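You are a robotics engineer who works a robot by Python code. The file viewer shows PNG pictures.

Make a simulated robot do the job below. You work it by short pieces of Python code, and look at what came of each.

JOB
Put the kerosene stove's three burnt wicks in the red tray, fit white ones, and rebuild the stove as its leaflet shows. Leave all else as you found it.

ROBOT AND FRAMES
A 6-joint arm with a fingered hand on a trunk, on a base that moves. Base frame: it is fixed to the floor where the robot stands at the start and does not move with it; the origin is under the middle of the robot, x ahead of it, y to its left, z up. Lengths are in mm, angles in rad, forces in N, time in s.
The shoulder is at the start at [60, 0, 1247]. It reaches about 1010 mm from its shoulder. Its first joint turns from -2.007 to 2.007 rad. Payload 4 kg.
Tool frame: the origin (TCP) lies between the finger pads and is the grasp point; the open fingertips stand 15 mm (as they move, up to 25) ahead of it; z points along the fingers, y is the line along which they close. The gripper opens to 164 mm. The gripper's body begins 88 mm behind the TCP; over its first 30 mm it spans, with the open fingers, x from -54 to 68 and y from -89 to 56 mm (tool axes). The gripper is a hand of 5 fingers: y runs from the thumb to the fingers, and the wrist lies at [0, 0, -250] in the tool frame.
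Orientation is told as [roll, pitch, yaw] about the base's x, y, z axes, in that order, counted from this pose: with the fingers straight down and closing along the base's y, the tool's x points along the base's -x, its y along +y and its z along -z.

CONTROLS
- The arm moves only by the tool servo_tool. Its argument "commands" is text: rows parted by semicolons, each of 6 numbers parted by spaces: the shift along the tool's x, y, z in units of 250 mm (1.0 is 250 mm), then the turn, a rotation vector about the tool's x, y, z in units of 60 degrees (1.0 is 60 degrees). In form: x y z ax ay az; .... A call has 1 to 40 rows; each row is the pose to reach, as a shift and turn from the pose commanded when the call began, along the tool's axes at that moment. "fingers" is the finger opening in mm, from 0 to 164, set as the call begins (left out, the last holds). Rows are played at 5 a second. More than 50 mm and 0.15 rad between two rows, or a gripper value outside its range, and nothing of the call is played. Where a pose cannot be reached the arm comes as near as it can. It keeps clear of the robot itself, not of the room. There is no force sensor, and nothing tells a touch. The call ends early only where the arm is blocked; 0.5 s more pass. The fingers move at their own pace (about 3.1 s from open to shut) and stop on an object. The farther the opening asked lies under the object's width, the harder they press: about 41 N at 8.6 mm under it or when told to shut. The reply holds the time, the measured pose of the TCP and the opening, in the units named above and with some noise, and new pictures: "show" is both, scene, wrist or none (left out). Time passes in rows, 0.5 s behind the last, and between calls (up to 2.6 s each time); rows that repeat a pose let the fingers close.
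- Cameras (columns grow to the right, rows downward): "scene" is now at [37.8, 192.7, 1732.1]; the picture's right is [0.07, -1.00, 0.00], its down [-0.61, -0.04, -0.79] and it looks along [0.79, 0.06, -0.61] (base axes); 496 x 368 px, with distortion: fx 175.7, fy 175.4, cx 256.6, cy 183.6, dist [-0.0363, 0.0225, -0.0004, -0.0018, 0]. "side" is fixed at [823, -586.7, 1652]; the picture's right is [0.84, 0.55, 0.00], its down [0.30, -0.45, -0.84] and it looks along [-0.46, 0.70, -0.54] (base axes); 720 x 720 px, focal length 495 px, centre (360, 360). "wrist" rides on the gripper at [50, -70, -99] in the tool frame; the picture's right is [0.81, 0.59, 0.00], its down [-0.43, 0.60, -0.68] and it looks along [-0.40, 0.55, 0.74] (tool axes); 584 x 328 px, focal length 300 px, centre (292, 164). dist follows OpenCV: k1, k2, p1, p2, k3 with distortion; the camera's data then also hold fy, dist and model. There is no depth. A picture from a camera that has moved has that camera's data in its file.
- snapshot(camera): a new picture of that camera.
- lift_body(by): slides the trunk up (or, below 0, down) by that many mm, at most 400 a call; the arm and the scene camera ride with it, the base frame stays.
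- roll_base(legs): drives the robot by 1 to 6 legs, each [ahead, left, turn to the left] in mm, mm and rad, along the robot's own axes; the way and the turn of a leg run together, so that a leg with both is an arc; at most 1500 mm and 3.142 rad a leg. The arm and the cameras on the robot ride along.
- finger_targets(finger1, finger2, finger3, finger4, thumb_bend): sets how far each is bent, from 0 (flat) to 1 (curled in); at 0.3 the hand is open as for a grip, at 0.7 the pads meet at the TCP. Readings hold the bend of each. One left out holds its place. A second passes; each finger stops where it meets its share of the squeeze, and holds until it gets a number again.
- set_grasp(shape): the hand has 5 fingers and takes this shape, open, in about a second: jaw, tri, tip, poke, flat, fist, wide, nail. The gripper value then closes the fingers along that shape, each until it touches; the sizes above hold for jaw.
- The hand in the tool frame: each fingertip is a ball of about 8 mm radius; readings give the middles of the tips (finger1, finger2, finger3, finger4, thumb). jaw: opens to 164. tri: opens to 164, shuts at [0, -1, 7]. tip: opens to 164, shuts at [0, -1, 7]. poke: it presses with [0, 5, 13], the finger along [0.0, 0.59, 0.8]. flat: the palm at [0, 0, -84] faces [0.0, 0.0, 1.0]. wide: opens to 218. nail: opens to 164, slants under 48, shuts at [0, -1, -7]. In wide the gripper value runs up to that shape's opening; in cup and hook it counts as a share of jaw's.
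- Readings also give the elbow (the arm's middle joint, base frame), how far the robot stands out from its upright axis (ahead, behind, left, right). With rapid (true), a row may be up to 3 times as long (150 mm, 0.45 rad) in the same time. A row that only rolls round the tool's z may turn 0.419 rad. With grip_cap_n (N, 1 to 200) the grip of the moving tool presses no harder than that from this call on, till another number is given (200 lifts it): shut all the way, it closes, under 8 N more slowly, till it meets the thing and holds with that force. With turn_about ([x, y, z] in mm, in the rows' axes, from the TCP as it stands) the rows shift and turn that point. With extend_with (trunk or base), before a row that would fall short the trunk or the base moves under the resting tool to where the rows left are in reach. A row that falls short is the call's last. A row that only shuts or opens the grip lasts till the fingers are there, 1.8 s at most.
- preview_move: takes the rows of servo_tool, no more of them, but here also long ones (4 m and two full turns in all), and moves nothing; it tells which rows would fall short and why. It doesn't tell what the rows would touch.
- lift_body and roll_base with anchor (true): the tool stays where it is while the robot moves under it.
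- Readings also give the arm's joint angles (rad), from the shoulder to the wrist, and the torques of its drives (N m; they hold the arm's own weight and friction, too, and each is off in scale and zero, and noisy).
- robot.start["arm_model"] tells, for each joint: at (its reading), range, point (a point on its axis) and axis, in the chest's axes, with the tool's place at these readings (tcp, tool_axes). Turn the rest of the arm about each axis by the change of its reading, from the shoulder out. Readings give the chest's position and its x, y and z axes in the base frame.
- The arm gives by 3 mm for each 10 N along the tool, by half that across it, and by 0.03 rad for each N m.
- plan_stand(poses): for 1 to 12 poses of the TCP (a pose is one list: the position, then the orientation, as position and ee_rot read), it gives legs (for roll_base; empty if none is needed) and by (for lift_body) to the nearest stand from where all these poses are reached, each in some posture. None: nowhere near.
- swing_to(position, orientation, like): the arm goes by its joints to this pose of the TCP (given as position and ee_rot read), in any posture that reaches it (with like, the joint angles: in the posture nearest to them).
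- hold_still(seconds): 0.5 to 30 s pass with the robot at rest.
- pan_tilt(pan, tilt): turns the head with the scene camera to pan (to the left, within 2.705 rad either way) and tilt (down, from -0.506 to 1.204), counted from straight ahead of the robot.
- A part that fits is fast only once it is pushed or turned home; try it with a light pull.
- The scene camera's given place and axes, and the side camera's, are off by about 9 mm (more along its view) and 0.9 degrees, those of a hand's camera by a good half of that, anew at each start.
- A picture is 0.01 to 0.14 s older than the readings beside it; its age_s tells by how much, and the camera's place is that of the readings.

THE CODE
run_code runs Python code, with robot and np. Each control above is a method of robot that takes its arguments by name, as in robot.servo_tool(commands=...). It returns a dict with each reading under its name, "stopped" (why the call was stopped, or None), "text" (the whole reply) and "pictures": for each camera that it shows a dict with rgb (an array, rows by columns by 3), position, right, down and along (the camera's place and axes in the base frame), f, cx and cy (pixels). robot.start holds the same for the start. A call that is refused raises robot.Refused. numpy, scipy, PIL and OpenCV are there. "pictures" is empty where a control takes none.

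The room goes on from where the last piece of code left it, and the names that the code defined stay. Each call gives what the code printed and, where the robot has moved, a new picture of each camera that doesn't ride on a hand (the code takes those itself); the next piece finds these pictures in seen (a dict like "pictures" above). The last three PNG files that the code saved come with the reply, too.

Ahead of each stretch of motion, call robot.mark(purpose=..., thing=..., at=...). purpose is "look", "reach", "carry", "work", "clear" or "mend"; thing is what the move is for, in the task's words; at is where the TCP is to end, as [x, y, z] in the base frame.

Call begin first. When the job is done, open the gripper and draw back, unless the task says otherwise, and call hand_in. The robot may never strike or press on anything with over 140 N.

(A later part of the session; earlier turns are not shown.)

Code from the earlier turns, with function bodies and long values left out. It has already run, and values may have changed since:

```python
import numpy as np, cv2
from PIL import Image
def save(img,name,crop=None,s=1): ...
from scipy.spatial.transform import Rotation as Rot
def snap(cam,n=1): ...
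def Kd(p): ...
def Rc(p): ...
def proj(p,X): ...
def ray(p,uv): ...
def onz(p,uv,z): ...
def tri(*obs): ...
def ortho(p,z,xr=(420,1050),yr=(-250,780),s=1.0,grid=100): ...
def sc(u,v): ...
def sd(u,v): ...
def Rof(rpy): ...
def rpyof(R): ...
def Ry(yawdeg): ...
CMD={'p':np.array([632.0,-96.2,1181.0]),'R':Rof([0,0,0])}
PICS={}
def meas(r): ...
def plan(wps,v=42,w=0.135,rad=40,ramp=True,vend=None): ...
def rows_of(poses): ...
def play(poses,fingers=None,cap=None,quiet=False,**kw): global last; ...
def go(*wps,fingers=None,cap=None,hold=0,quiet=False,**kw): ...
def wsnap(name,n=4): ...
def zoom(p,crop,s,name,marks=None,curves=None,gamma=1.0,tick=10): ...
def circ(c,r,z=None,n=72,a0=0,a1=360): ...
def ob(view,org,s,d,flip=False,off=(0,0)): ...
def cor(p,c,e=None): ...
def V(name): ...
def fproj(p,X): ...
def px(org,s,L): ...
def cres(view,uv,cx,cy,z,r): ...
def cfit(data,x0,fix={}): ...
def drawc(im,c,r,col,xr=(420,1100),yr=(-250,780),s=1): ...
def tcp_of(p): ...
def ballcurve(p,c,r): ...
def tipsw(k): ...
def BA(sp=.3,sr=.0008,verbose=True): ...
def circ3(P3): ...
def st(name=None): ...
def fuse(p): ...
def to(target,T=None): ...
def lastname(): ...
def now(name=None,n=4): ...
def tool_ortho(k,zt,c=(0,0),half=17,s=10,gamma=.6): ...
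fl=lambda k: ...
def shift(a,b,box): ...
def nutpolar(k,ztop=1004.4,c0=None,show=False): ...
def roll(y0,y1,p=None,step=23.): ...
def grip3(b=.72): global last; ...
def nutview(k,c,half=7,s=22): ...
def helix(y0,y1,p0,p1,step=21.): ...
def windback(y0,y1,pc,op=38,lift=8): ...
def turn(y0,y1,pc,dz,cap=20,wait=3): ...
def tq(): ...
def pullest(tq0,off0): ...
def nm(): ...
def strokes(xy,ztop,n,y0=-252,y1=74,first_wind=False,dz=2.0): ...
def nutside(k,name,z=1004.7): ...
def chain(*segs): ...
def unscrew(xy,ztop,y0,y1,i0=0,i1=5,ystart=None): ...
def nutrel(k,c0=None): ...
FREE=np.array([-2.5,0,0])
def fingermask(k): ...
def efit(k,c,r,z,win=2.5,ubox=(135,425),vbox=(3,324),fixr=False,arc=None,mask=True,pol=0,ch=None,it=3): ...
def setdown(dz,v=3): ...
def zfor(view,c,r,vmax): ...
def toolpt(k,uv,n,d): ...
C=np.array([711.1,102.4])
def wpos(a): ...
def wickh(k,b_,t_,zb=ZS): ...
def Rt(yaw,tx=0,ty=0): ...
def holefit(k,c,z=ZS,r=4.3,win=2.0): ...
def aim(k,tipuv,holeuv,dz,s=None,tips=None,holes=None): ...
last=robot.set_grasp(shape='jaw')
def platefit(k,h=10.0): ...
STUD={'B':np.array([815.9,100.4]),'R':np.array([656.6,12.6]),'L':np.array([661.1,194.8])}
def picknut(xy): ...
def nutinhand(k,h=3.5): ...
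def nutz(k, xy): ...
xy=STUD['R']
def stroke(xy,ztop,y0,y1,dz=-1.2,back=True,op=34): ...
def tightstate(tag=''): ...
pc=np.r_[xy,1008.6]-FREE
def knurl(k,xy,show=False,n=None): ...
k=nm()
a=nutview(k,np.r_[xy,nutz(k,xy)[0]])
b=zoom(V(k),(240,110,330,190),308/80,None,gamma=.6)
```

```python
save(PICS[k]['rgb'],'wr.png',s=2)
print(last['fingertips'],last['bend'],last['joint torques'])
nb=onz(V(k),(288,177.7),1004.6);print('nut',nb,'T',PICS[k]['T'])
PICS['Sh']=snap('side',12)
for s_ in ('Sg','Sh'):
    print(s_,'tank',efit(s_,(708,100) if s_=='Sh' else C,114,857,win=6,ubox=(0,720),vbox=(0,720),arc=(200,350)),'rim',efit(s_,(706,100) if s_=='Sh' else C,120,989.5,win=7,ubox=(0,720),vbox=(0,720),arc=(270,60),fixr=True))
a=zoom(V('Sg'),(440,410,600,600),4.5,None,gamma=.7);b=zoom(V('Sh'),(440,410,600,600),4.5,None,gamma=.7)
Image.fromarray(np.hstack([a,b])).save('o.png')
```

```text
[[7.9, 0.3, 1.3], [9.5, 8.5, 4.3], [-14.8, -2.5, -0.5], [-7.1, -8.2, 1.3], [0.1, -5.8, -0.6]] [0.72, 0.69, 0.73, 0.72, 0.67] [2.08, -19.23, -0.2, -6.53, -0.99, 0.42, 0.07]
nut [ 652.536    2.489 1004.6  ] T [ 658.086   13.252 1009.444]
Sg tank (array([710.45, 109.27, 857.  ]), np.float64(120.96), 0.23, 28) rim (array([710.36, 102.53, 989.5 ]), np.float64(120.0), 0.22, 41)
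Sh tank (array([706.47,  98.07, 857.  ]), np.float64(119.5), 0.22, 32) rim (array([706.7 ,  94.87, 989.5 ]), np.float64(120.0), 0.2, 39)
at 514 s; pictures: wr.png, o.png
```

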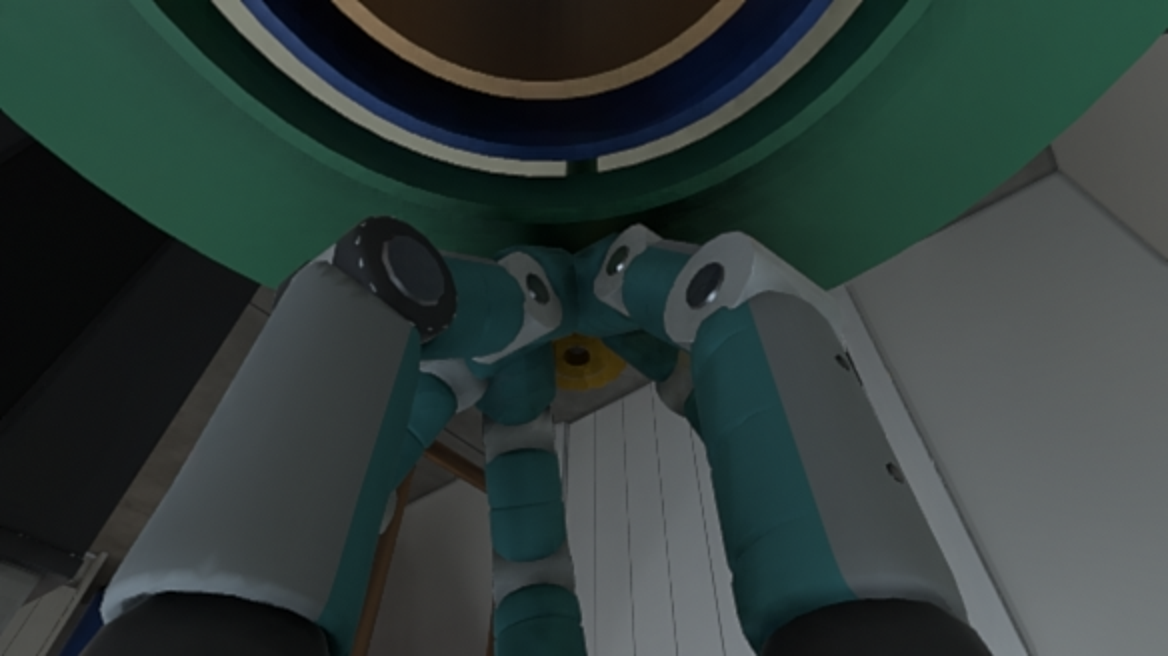

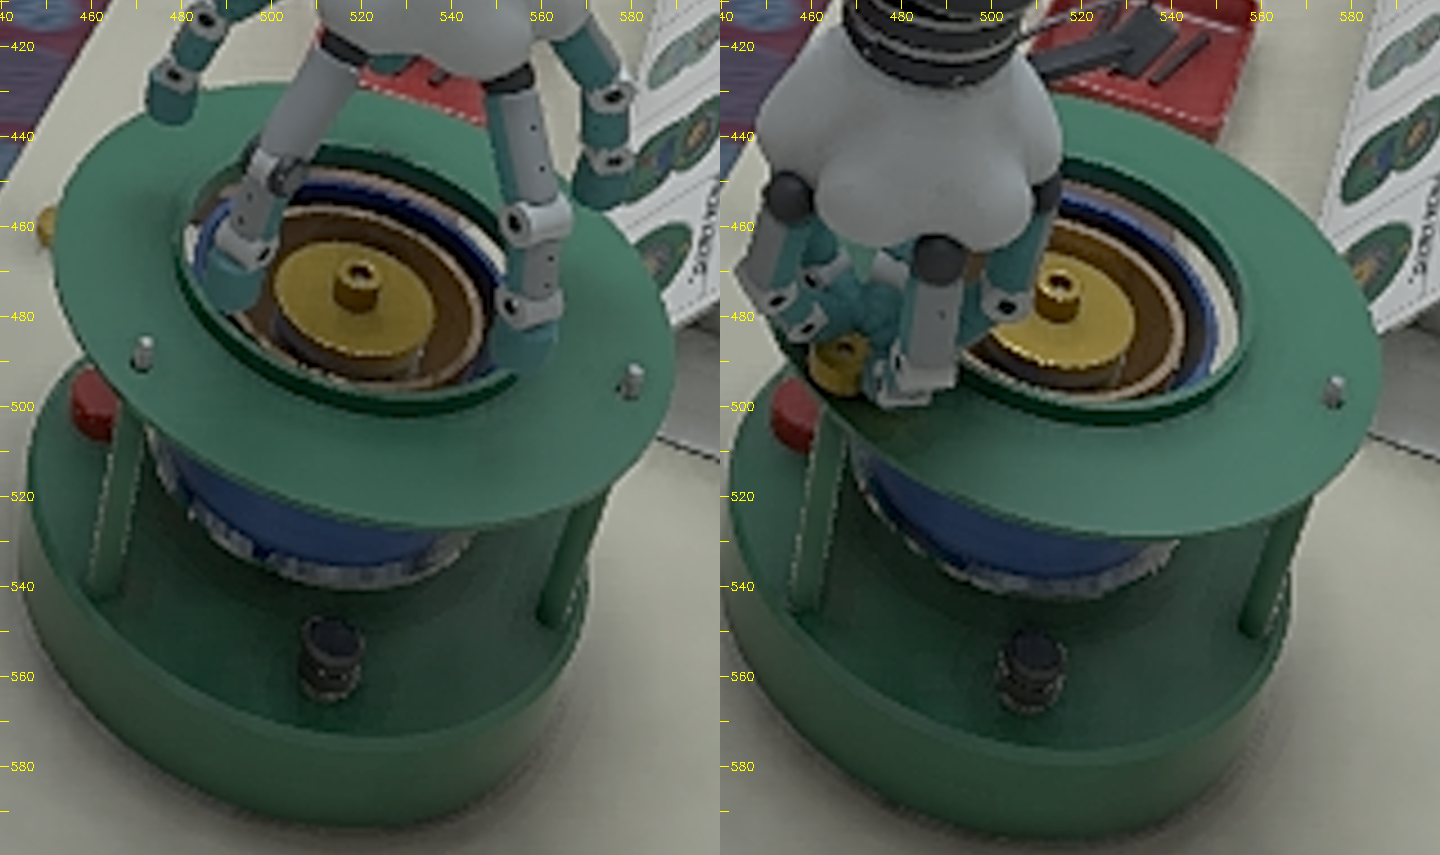

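```python
robot.mark(purpose='clear',thing='first nut',at=[652.5,3.5,1035])
p=CMD['p'].copy();d=np.array([-5.3,-10.2,0])
play([(p+d*u+[0,0,z],CMD['R']) for u,z in ((.15,1),(.5,3),(.9,6),(1,12),(1,22),(1,28))],fingers=37)
st(nm());k=lastname();print(k)
print('nut',nutpolar(k,1004.6,c0=(652.5,4.0))[:2],'collar',efit(k,(707,95),68,999.5,win=3),'rim',efit(k,(707,95),120,989.5,win=3,fixr=True),'shell',efit(k,(706.5,94.5),59.2,985,win=2),'brown',efit(k,(706.5,94.5),46.9,981,win=2))
save(PICS[k]['rgb'],'wr.png',s=2)
PICS['Sh']=snap('side',12)
zoom(V('Sh'),(440,410,600,545),7.5,'side.png',gamma=.7);
```

```text
t 515.9 pos [ 651.2    3.  1035.8] err [-1.653  0.408 -0.109] rpy [   0.2   -0.3 -179. ] open 36.4 stop None 
   tq [0.43, -20.74, -0.4, -9.75, 0.09, -0.07, 0.01] q [0.229, 0.237, 0.0, 2.238, -0.002, 0.672, 1.326] chestz 1246.6
  TCP [ 651.6    3.1 1036.6] off [-1.2  0.5  0.7] rpy [   0.17   -0.33 -179.03] tips [[16.0, 22.7, 7.3], [-16.1, 21.6, 6.9], [0.2, -26.9, 7.4]] circle(tool) [0.7  0.26] r 19.16 tipz [1029.3 1029.8 1029.1]
W194
numpy/_core/fromnumeric.py:3860: RuntimeWarning: Mean of empty slice.
  return _methods._mean(a, axis=axis, dtype=dtype,
numpy/_core/_methods.py:144: RuntimeWarning: invalid value encountered in divide
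  ret = ret.dtype.type(ret / rcount)
Traceback (most recent call last):
  File "code159", line 5, in <module>
    print('nut',nutpolar(k,1004.6,c0=(652.5,4.0))[:2],'collar',efit(k,(707,95),68,999.5,win=3),'rim',efit(k,(707,95),120,989.5,win=3,fixr=True),'shell',efit(k,(706.5,94.5),59.2,985,win=2),'brown',efit(k,(706.5,94.5),46.9,981,win=2))
                                                                                                                                                                                                    ~~~~^^^^^^^^^^^^^^^^^^^^^^^^^^^^^^^
  File "code58", line 21, in efit
    x=np.linalg.lstsq(A*w[:,None],(e-r)*w,rcond=None)[0];res=e-r-A@x;w=w0/np.sqrt(1+(res/.35)**4)
      ~~~~~~~~~~~~~~~^^^^^^^^^^^^^^^^^^^^^^^^^^^^^^^^
numpy.linalg.LinAlgError: SVD did not converge in Linear Least Squares
at 516 s; pictures: scene, side
```

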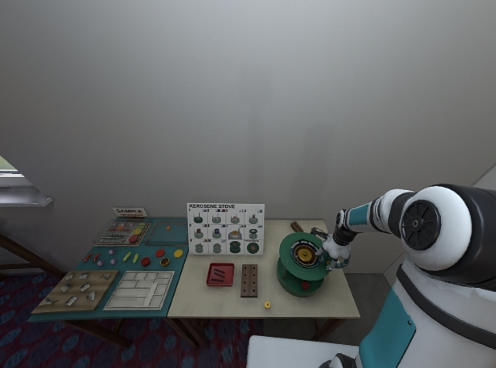

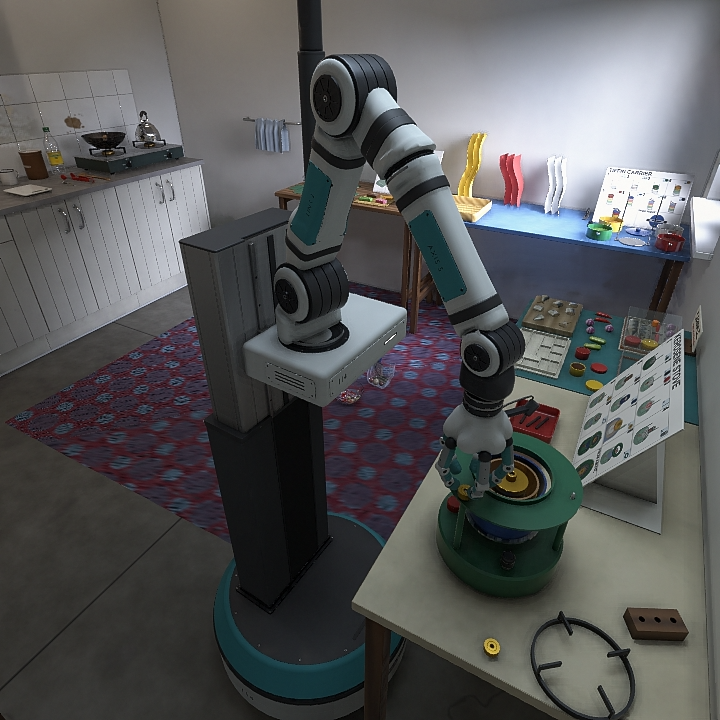

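```python
save(PICS[k]['rgb'],'wr.png',s=2)
PICS['Si']=snap('side',12)
print(efit('Si',(700,88),120,989.5,win=7,ubox=(0,720),vbox=(0,720),arc=(270,60),fixr=True))
a=zoom(V('Sh'),(430,410,600,610),4.3,None,gamma=.7);b=zoom(V('Si'),(430,410,600,610),4.3,None,gamma=.7)
Image.fromarray(np.hstack([a,b])).save('o.png')
```

```text
(array([701.34,  89.76, 989.5 ]), np.float64(120.0), 0.21, 42)
at 516 s; pictures: wr.png, o.png
```

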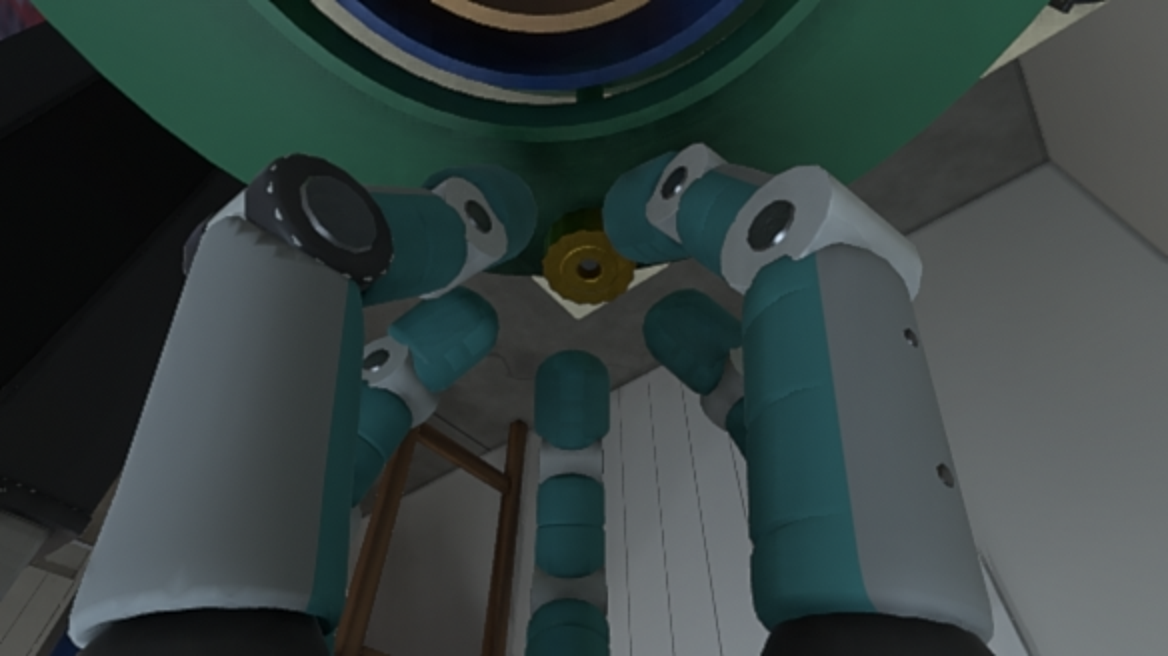

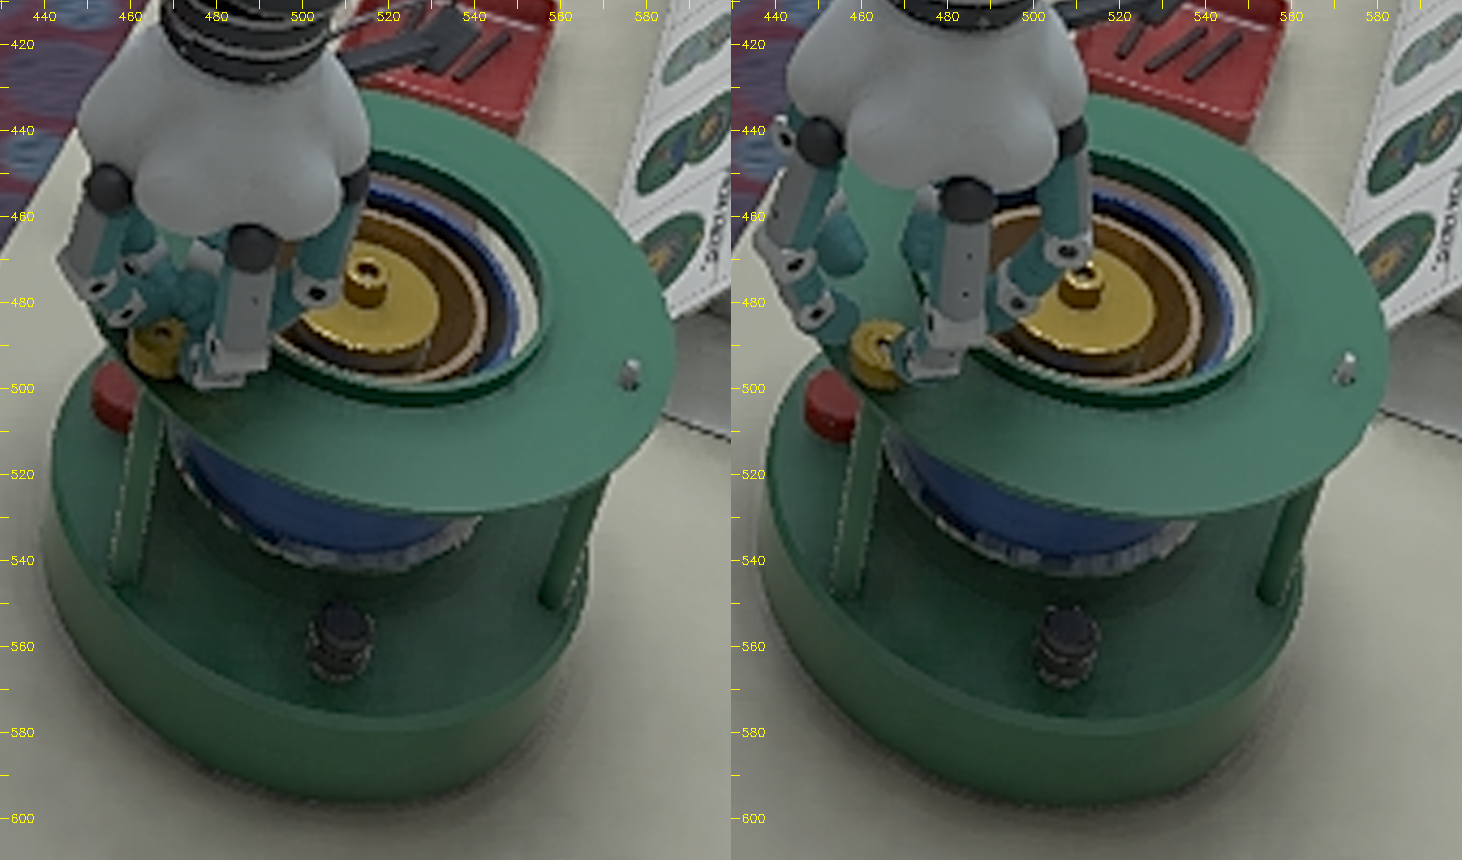

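```python
n0=onz(V(k),(294.5,133.5),1004.6);nR=nutpolar(k,1004.6,c0=n0[:2]);print(n0,nR[:2])
col=efit(k,(701.5,89.8),68,999.5,win=3);print('collar',col,efit(k,(701.5,89.8),68,999.5,win=3,fixr=True),efit(k,(701.5,89.8),72,999.5,win=2,fixr=True))
print('rim',efit(k,(701.5,89.8),120,989.5,win=3,fixr=True,ubox=(10,560),vbox=(1,90)))
print('shell',efit(k,(701,89.8),59.2,985,win=2,fixr=True),efit(k,(701,89.8),62.7,985,win=2,fixr=True))
def studtop(s_,uv0):
    im=PICS[s_]['rgb'].astype(float);x0,y0=int(uv0[0])-4,int(uv0[1])-4;sub=im[y0:y0+12,x0:x0+9];w=np.clip(sub[...,0]-sub[...,1]*.72,0,None);w=np.clip(w-w.max()*.2,0,None);Y,X=np.mgrid[y0:y0+12,x0:x0+9];return np.array([(w*X).sum(),(w*Y).sum()])/w.sum()
u0=studtop('Sg',(580.5,493));u1=studtop('Si',(573,495));print(u0,u1)
dB=onz(V('Si'),u1,997)-onz(V('Sg'),u0,997);print(dB)
Bn=STUD['B']+dB[:2];Rn=nR[0][:2];v=Bn-Rn;print('B',Bn,'R',Rn,'dist',np.hypot(*v),'was',np.hypot(*(STUD['B']-STUD['R'])))
v0=STUD['B']-STUD['R'];dth=np.arctan2(v[1],v[0])-np.arctan2(v0[1],v0[0]);print('turned',np.degrees(dth))
M2=np.array([[np.cos(dth),-np.sin(dth)],[np.sin(dth),np.cos(dth)]]);m0=(STUD['B']+STUD['R'])/2;m1=(Bn+Rn)/2
OLD=dict(STUD);C_old=C.copy()
for n in OLD: STUD[n]=m1+M2@(OLD[n]-m0)
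C=m1+M2@(C_old-m0);print(STUD,C)
print(knurl(k,Rn,n=16))
a=nutview(k,np.r_[Rn,1004.6]);b=nutview('W37',np.r_[OLD['R'],1004.6])
Image.fromarray(np.hstack([a,b])).save('o.png')
```

```text
[ 652.379   -4.185 1004.6  ] (array([ 652.035,   -4.206, 1004.6  ]), np.float64(12.288360988733496))
collar (array([702.27,  88.93, 999.5 ]), np.float64(67.72), 0.06, 51) (array([702.46,  89.2 , 999.5 ]), np.float64(68.0), 0.07, 51) (array([702.61,  89.56, 999.5 ]), np.float64(72.0), 0.08, 44)
rim (array([702.1 ,  88.86, 989.5 ]), np.float64(120.0), 0.11, 17)
shell (array([701.23,  87.36, 985.  ]), np.float64(59.2), 0.07, 42) (array([699.99,  90.99, 985.  ]), np.float64(62.7), 0.22, 20)
[580.504 492.944] [572.89  494.155]
[-10.185  -9.871   0.   ]
B [805.715  90.529] R [652.035  -4.206] dist 180.5336289795994 was 181.89373271226248
turned 2.7897134987911323
{'B': array([806.294,  90.886]), 'R': array([651.456,  -4.563]), 'L': array([647.083, 177.64 ])} [701.521  87.783]
(16, np.float64(0.084), np.float64(-4.5))
W194 el 52.9 stud edge 0.77 far wall 3.91 gap 3.14 depth 3.69
W37 el 52.9 stud edge 0.23 far wall 3.50 gap 3.27 depth 3.86
at 516 s; pictures: o.png
```

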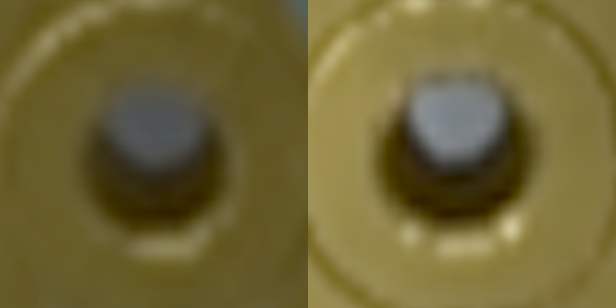

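```python
STUD['R']=Rn.copy();STUD['B']=np.array([806.8,91.0]);STUD['L']=np.array([647.7,178.4]);C=np.array([702.2,88.6])
cN=nutpolar('W71',812.3,c0=(769.5,-114.5))[0] if False else np.array([769.5,-114.5])
robot.mark(purpose='reach',thing='second nut',at=[769.5,-114.5,818])
c=cN+[1.8,1.0]
go(([700,-60,1040],-150),([*c,1010],-115),([*c,880],-62),([*c,838],-50),v=[44,44,42,22],rad=[30,50,0],w=0.145)
st(nm());k=lastname();nb=nutpolar(k,812.3,c0=cN*1.0);print(k,nb[:2],efit(k,nb[0],3.5,812.3,win=2,mask=False))
save(PICS[k]['rgb'],'wr.png',s=2)
```

```text
t 520.7 pos [ 771.5 -112.3  838.4] err [0.2 1.2 0.4] rpy [ -0.2   0.3 -50.2] open 36.4 stop None 
   tq [0.3, -33.01, -0.37, -7.75, 0.09, -0.09, 0.0] q [0.386, 0.956, 0.0, 1.651, 0.002, 0.538, -1.082] chestz 1246.5
  TCP [ 771.1 -112.3  838.8] off [-0.2  1.2  0.8] rpy [ -0.1    0.27 -50.21] tips [[16.0, 22.7, 7.3], [-16.1, 21.6, 6.9], [0.2, -26.9, 7.4]] circle(tool) [0.7  0.26] r 19.16 tipz [831.5 831.7 831.4]
W195 (array([ 767.517, -114.647,  812.3  ]), np.float64(12.386627193303623)) (array([ 767.81, -114.65,  812.3 ]), np.float64(3.22), 0.07, 180)
at 521 s; pictures: scene, side, wr.png
```

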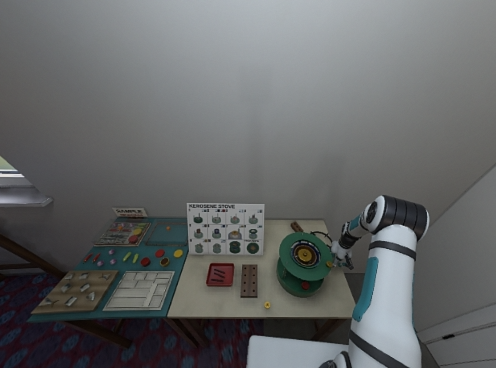

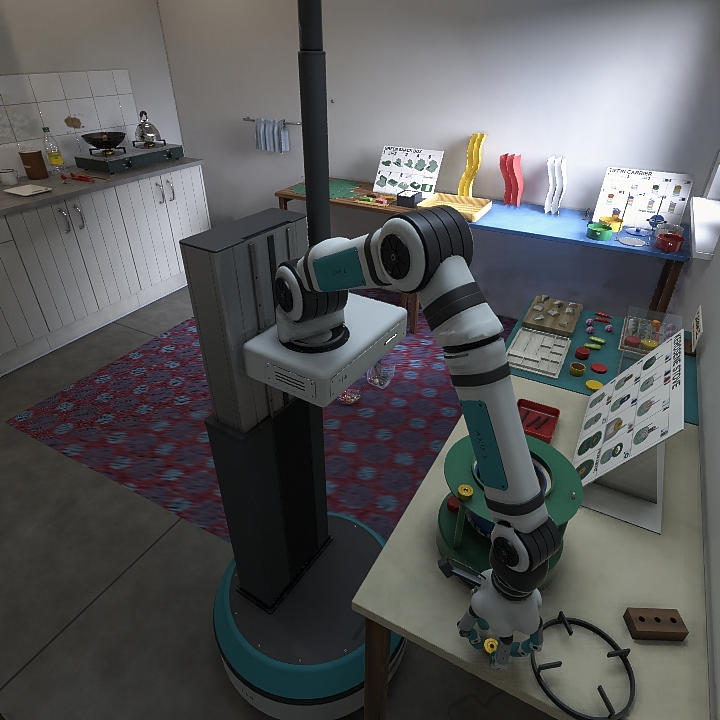

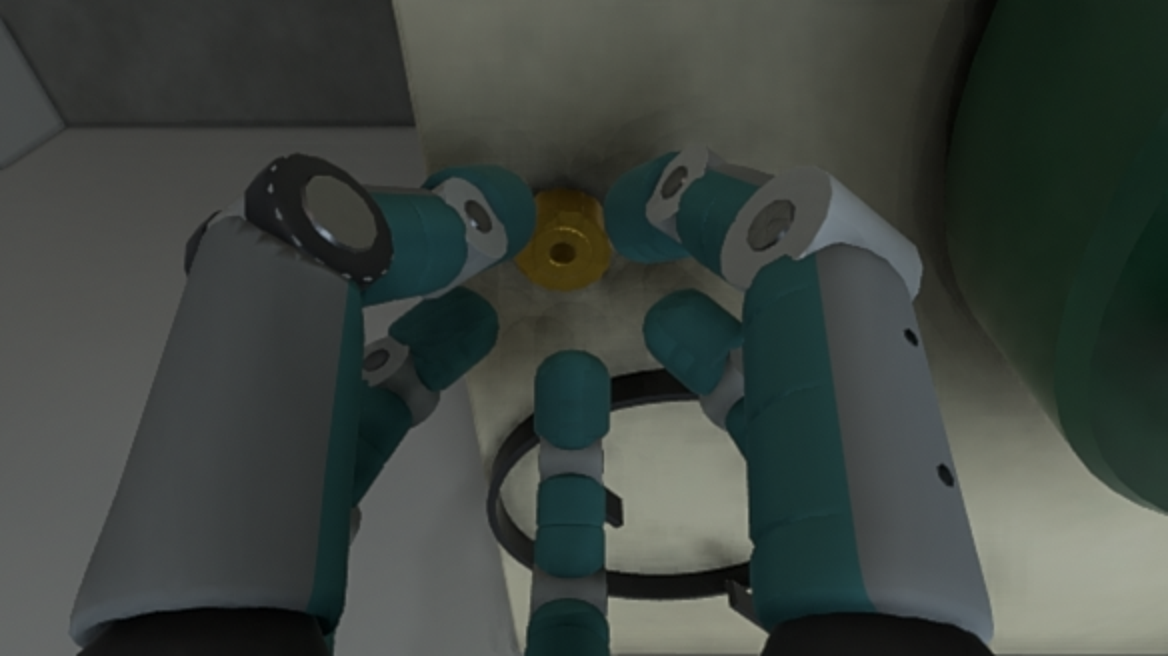

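```python
kg=picknut((768.8,-114.5));Tg=PICS[kg]['T'].copy();hn=Tg[2]-810.7;print(hn);rel=nutinhand(kg,hn)
robot.mark(purpose='carry',thing='second nut to its stud',at=[807,91,1029])
p=CMD['p'].copy();c=STUD['B']+[1.8,0.0]
go((p+[0,0,60],-32),([790,-100,1035],18),([*c,1046],72),([*c,1030],74),v=[26,44,38,12],rad=[25,45,10],w=0.145)
st(nm());k=lastname();print(k);rel=nutinhand(k,hn)
print('rim',efit(k,C,120,989.5,win=3,fixr=True),'collar',efit(k,C,72,999.5,win=2,fixr=True))
zoom(V(k),(140,0,430,230),4,'wr.png',gamma=.6,curves=[circ(STUD['B'],3,1001,n=16),circ(STUD['B'],4,989.5,n=16),circ(STUD['B'],6.5,900,n=24),circ(C,120,989.5,n=180)]);
```

```text
t 523.3 pos [ 769.7 -114.5  815. ] err [-0.262 -0.892  0.179] rpy [ -0.2   0.2 -50.2] open 19.2 stop None 
   tq [0.52, -32.38, -0.55, -6.83, 0.08, 0.02, 0.03] q [0.389, 1.007, 0.0, 1.632, 0.003, 0.506, -1.086] chestz 1246.4
  TCP [ 769.2 -114.2  815.3] off [-0.7 -0.6  0.4] rpy [ -0.05   0.22 -50.18] tips [[9.8, 14.0, 7.2], [-10.0, 15.2, 6.9], [0.9, -15.8, 5.8]] circle(tool) [-0.93  0.97] r 8.87 tipz [808.1 808.3 809.5]
4.55185001335542
W197 bore rel [ 0.24  0.57 -4.55] (np.float64(3.11), 0.12, 180) rim rel [-0.02  0.52 -4.55] r 12.48
t 527.9 pos [ 808.    91.3 1030.9] err [-0.6  0.3  0.9] rpy [ 0.  -0.2 73.9] open 19.5 stop None 
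   tq [0.24, -28.98, -0.55, -11.42, 0.15, -0.1, 0.01] q [0.009, 0.559, 0.0, 1.751, 0.005, 0.831, -2.873] chestz 1247.5
  TCP [ 807.4   90.9 1031.2] off [-1.2 -0.1  1.2] rpy [ 0.05 -0.22 73.93] tips [[9.8, 14.0, 7.2], [-10.3, 14.2, 5.8], [0.0, -17.2, 6.3]] circle(tool) [-0.39  0.06] r 9.27 tipz [1024.  1025.4 1024.9]
W198
W198 bore rel [-0.41 -0.2  -4.55] (np.float64(3.28), 0.1, 180) rim rel [-0.36 -0.21 -4.55] r 12.66
rim (array([700.97,  90.04, 989.5 ]), np.float64(120.0), 0.17, 27) collar (array([702.71,  87.65, 999.5 ]), np.float64(72.0), 0.24, 12)
at 528 s; pictures: scene, side, wr.png
```

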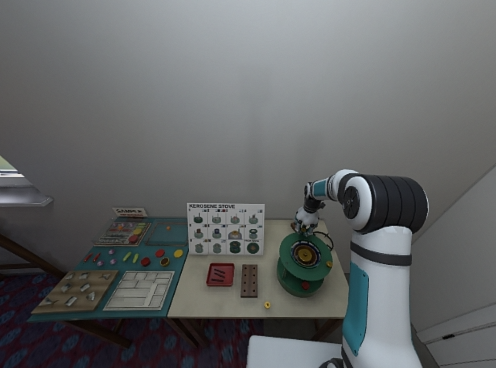

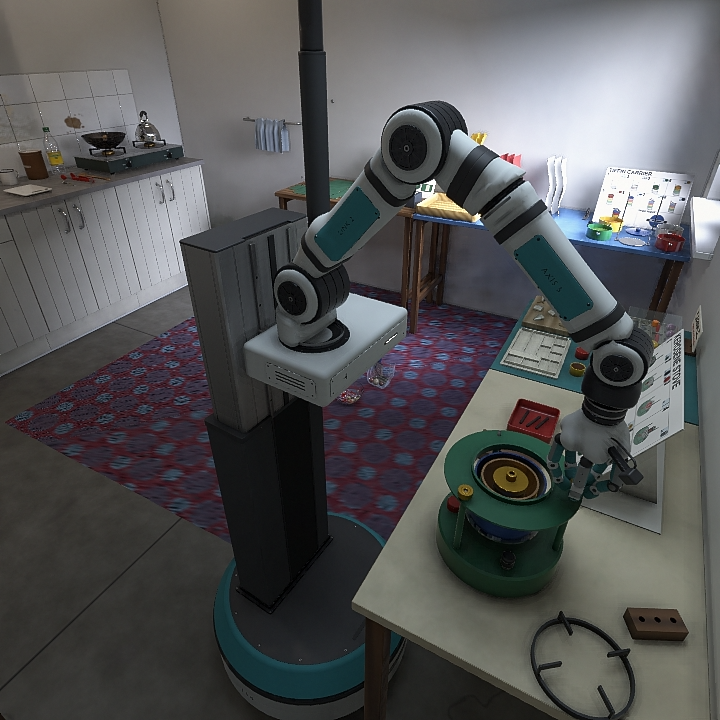

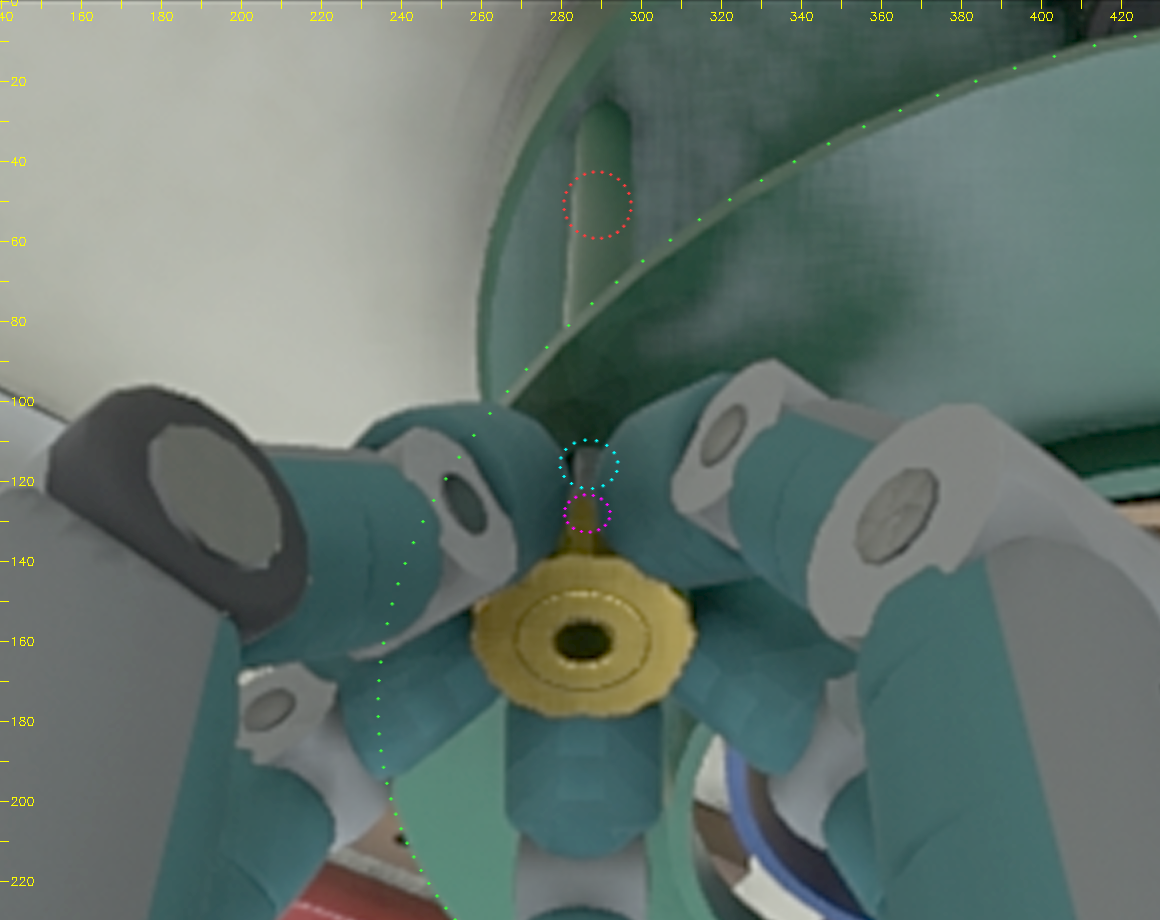

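```python
STUD['B']=np.array([806.1,90.5])
robot.mark(purpose='carry',thing='second nut onto its stud',at=[806.4,90.7,1015])
tq0=tq();p=CMD['p']+[-0.8,-0.1,0]
play([(p+[0,0,z],CMD['R']) for z in (-3.5,-7,-9.5,-12,-14.5)])
k0=k;st(nm());k=lastname();print(k,tq()-tq0,pullest(tq0,PICS[k0]['T']-PICS[k0]['cmd'][0]));nutinhand(k,hn)
a=zoom(V(k),(240,100,330,190),8,None,gamma=.6);b=zoom(V(k0),(240,100,330,190),8,None,gamma=.6)
Image.fromarray(np.hstack([a,b])).save('o.png')
```

```text
t 529.3 pos [ 806.    90.6 1016.1] err [-1.8 -0.3  0.6] rpy [ 0.  -0.2 73.9] open 19.5 stop None 
   tq [0.25, -29.72, -0.49, -10.41, 0.06, -0.22, 0.03] q [0.009, 0.581, 0.0, 1.758, 0.005, 0.799, -2.873] chestz 1247.5
  TCP [ 806.    90.6 1016.7] off [-1.8 -0.3  1.2] rpy [-0.   -0.19 73.91] tips [[9.8, 14.0, 7.2], [-10.3, 14.2, 5.8], [0.0, -17.2, 6.3]] circle(tool) [-0.39  0.06] r 9.27 tipz [1009.5 1010.9 1010.4]
W199 [ 0.01 -0.74  0.06  1.01 -0.09 -0.12  0.02] (np.float64(-0.6190295943726231), np.float64(-0.006253248462485317))
W199 bore rel [-0.38 -0.2  -4.55] (np.float64(3.31), 0.08, 179) rim rel [-0.37 -0.2  -4.55] r 12.63
at 529 s; pictures: scene, side, o.png
```

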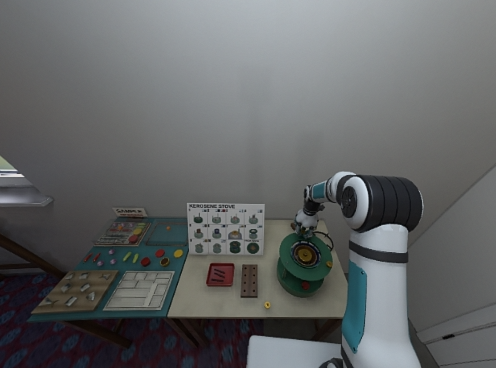

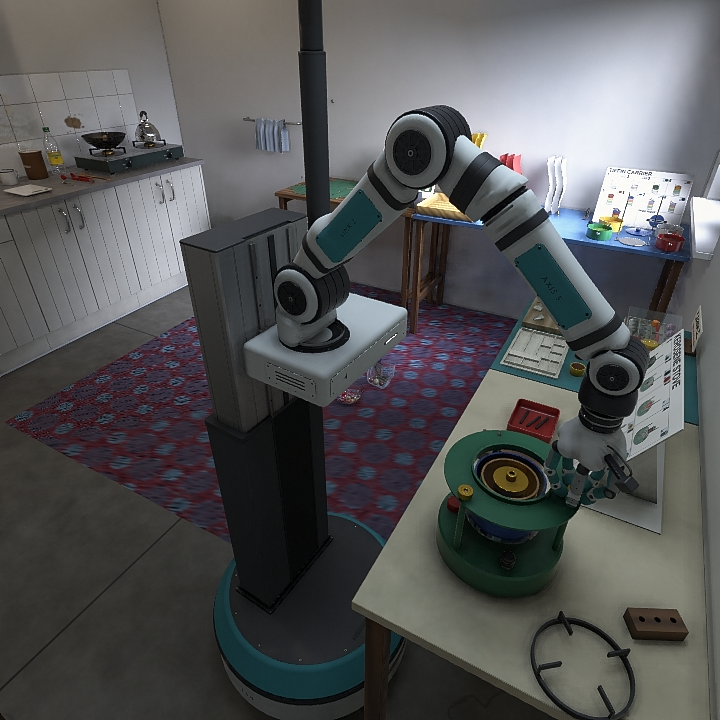

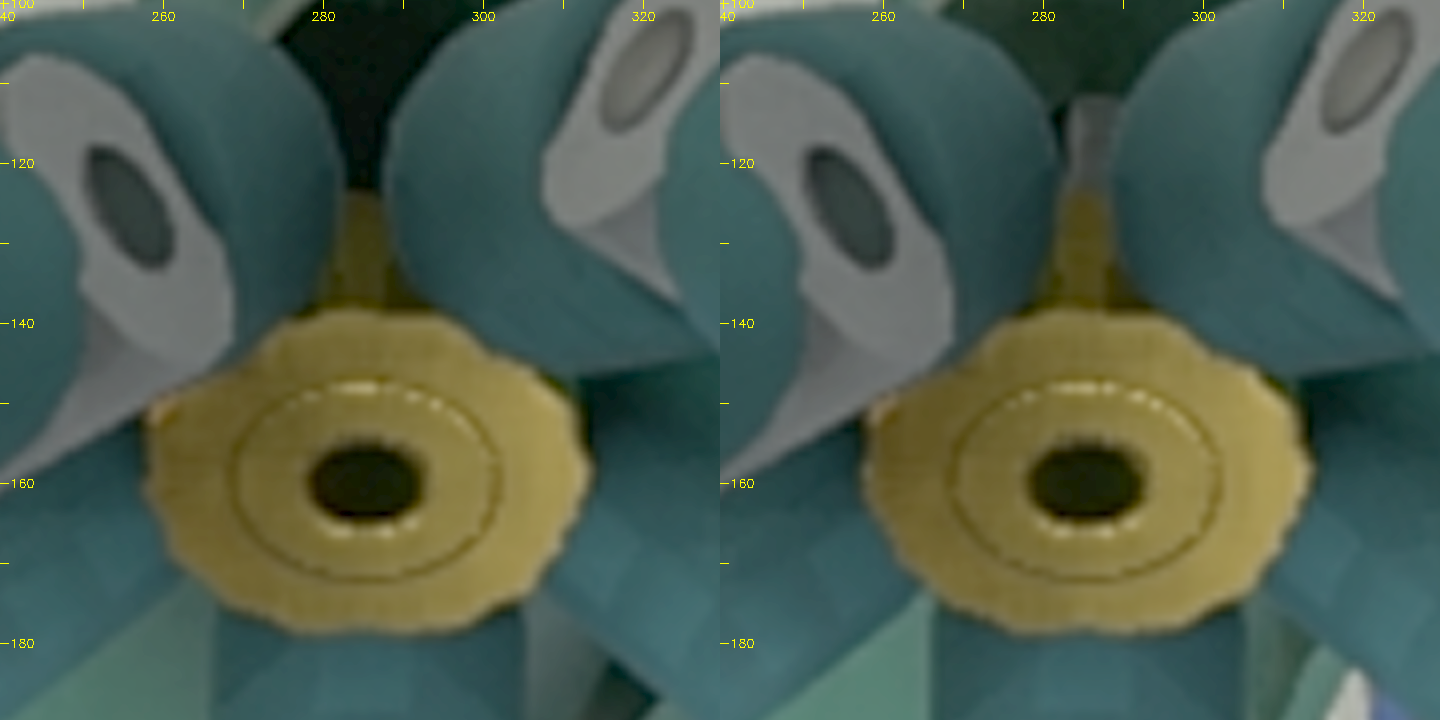

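```python
robot.mark(purpose='work',thing='second nut, screw down',at=[806.1,90.5,1009])
xy=STUD['B'].copy();y0,y1=74,-252
FREE[:]=[-1.5,-0.1,0.6]
tq0=tq();pc=np.r_[xy,1012.6]-FREE
play([(0.5*(CMD['p']+pc),CMD['R']),(pc,CMD['R'])]+helix(y0,y1,pc,pc+[0,0,-1.0]))
now(nm());k=lastname();print(k,PICS[k]['T'].round(1),pullest(tq0,FREE));tightstate()
windback(y1,y0,np.r_[xy,1011.3]-FREE,op=34);k=nm();now(k);z,r_,lat=nutz(k,xy);print(k,PICS[k]['T'].round(1),'z,r,lat',round(z,2),round(r_,2),round(lat,2),knurl(k,xy,n=16))
ims=[nutview(k,np.r_[xy,z])]
def recentre(k,xy,zt):
    c_=nutpolar(k,zt,c0=xy*1.0)[0][:2];d=c_-xy
    return (xy+.35*d if np.linalg.norm(d)<2.2 else None),d
for zt in (1008.2,1007.3):
    n_,d=recentre(k,xy,zt);print('  drift',d.round(2))
    if n_ is None: print('CHECK');break
    xy=n_;k,z=stroke(xy,zt,y0,y1);print(knurl(k,xy,n=16));ims.append(nutview(k,np.r_[xy,z]))
ims+= [nutview(kk,np.r_[OLD['R'],nutz(kk,OLD['R'])[0]]) for kk in ('W189','W191')]
Image.fromarray(np.hstack(ims)).save('o.png');print(xy)
```

```text
t 533.5 pos [ 807.3   91.  1013.4] err [-0.3  0.4  2.4] rpy [  0.3  -0.1 107.7] open 19.3 stop None 
   tq [0.35, -26.99, -0.56, -9.86, -0.1, -0.23, 0.01] q [0.007, 0.592, 0.0, 1.752, 0.0, 0.801, 2.824] chestz 1247.5
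W200 [ 806.6   90.8 1013.2] (np.float64(-3.9139324349514766), np.float64(-1.5588676425825496))
    tq7 0.01 dyaw -0.34 err [-0.3  0.4  2.4] open 19.3 None
t 538.8 pos [ 806.4   91.  1010.3] err [-1.2  0.4 -0.4] rpy [ 0.   0.3 74.1] open 35.4 stop None 
   tq [0.05, -29.25, -0.43, -10.37, 0.09, -0.19, 0.08] q [0.005, 0.59, 0.0, 1.758, -0.003, 0.796, -2.868] chestz 1247.5
W201 [ 806.5   90.6 1011. ] z,r,lat 1007.64 12.66 -0.62 (16, np.float64(0.095), np.float64(9.13))
W201 el 48.0 stud edge 4.32 far wall 5.68 gap 1.36 depth 1.13
  drift [ 0.81 -0.04]
t 543.8 pos [ 806.3   90.2 1009.5] err [-1.459 -0.335 -0.254] rpy [  0.1  -0.1 107.7] open 22.0 stop None 
   tq [0.48, -30.16, -0.39, -11.06, -0.16, -0.3, 0.05] q [0.009, 0.593, 0.0, 1.758, 0.003, 0.792, 2.82] chestz 1247.5
  stroke W202 pull 1.5 give 0.9 T [ 806.6   90.3 1009.3] tq7 0.05 dyaw -0.28 open 22.0 None
t 549.2 pos [ 806.3   90.1 1010.8] err [-1.459 -0.435  0.746] rpy [-0.1  0.2 74.1] open 34.9 stop None 
   tq [0.58, -28.91, -0.28, -9.72, 0.04, -0.11, 0.05] q [0.007, 0.59, 0.0, 1.759, -0.005, 0.789, -2.868] chestz 1247.5
  released W203 [ 806.    90.2 1011. ] nut z 1008.41 r 12.58 lat 0.50
(16, np.float64(0.093), np.float64(-2.17))
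W203 el 47.9 stud edge 4.36 far wall 5.73 gap 1.36 depth 1.12
  drift [-0.99  0.51]
t 554.3 pos [ 808.1   89.6 1009.6] err [ 0.536 -1.209  0.757] rpy [  0.4  -0.1 107.9] open 19.8 stop None 
   tq [-0.17, -26.91, -0.4, -7.72, 0.46, 0.5, 0.12] q [0.009, 0.597, 0.0, 1.754, 0.002, 0.794, 2.822] chestz 1247.5
  stroke W204 pull -2.5 give 0.5 T [ 807.5   89.8 1008.8] tq7 0.12 dyaw -0.11 open 19.8 None
t 559.8 pos [ 806.9   91.7 1009.5] err [-0.664  0.891 -0.043] rpy [ 0.2  0.2 74.2] open 34.6 stop None 
   tq [-0.13, -27.94, -0.4, -10.18, 0.19, -0.04, 0.07] q [0.005, 0.593, 0.0, 1.756, -0.003, 0.794, -2.868] chestz 1247.5
  released W205 [ 806.7   91.6 1009.7] nut z 1006.09 r 12.70 lat -0.74
(16, np.float64(0.075), np.float64(0.1))
W205 el 48.1 stud edge -1.68 far wall 3.36 gap 5.05 depth 5.23
W189 el 48.1 stud edge -1.41 far wall 3.14 gap 4.55 depth 4.68
W191 el 48.3 stud edge -0.82 far wall 3.14 gap 3.95 depth 4.05
[806.036  90.665]
at 560 s; pictures: scene, side, o.png
```

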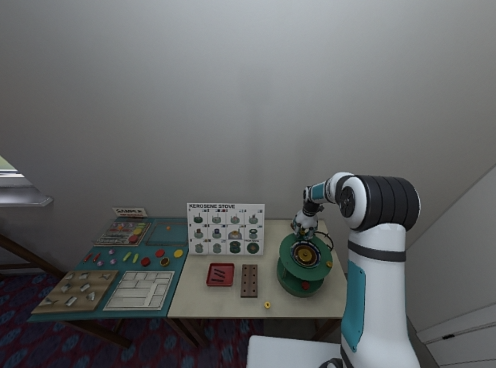

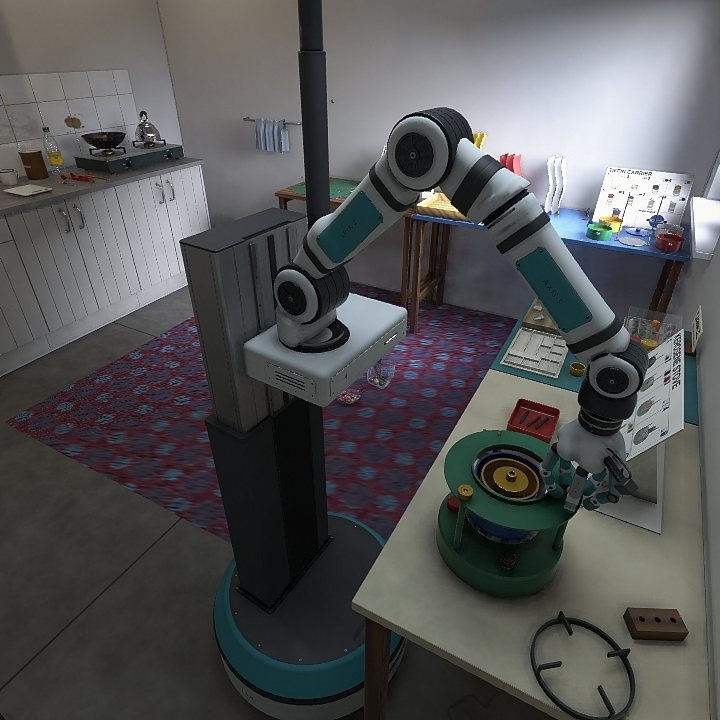

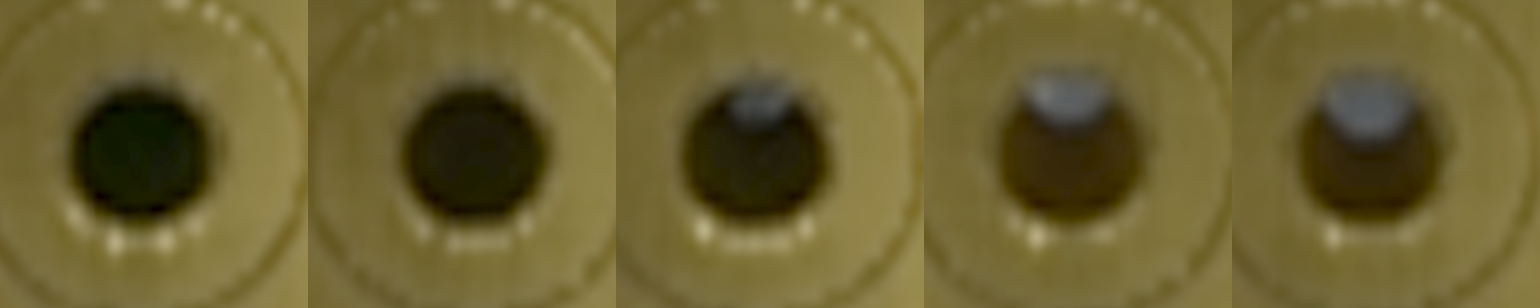

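```python
n_,d=recentre(k,xy,1006.3);print(d);xy=n_
k,z=stroke(xy,1006.3,y0,y1);print(knurl(k,xy,n=16));ims=[nutview(k,np.r_[xy,z])]
ims+= [nutview(kk,np.r_[OLD['R'],nutz(kk,OLD['R'])[0]]) for kk in ('W189','W40','W191','W192')]
Image.fromarray(np.hstack(ims)).save('o.png')
for kk in ('W23','W24'): print(kk,knurl(kk,OLD['B'],n=16))
for kk in ('W51','W52'): print(kk,knurl(kk,OLD['L'],n=16))
```

```text
[0.707 0.294]
t 564.9 pos [ 806.1   89.2 1008.9] err [-1.479 -1.372  0.927] rpy [  0.3  -0.3 107.6] open 22.1 stop None 
   tq [1.17, -28.45, -0.74, -10.09, -0.4, -0.71, 0.09] q [0.009, 0.597, 0.0, 1.756, 0.003, 0.794, 2.822] chestz 1245.6
  stroke W206 pull -1.7 give -0.8 T [ 805.    89.6 1009.1] tq7 0.09 dyaw -0.40 open 22.1 None
t 569.6 pos [ 806.1   90.5 1010.3] err [-1.479 -0.072  0.627] rpy [ 0.3  0.5 74.3] open 33.2 stop None 
   tq [0.07, -27.96, -0.4, -10.03, 0.08, -0.03, 0.09] q [0.005, 0.593, 0.0, 1.756, -0.007, 0.794, -2.866] chestz 1247.2
  released W207 [ 806.5   90.6 1010.2] nut z 1005.11 r 12.75 lat -0.30
(16, np.float64(0.09), np.float64(9.06))
W207 el 48.3 stud edge -0.91 far wall 3.50 gap 4.41 depth 4.56
W189 el 48.1 stud edge -1.41 far wall 3.14 gap 4.55 depth 4.68
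W40 el 48.1 stud edge -1.18 far wall 3.23 gap 4.41 depth 4.53
W191 el 48.3 stud edge -0.82 far wall 3.14 gap 3.95 depth 4.05
W192 el 48.0 stud edge -0.50 far wall 3.18 gap 3.68 depth 3.70
W23 (16, np.float64(0.081), np.float64(9.62))
W24 (16, np.float64(0.068), np.float64(10.02))
W51 (16, np.float64(0.061), np.float64(-1.88))
W52 (16, np.float64(0.048), np.float64(-3.77))
at 570 s; pictures: scene, side, o.png
```

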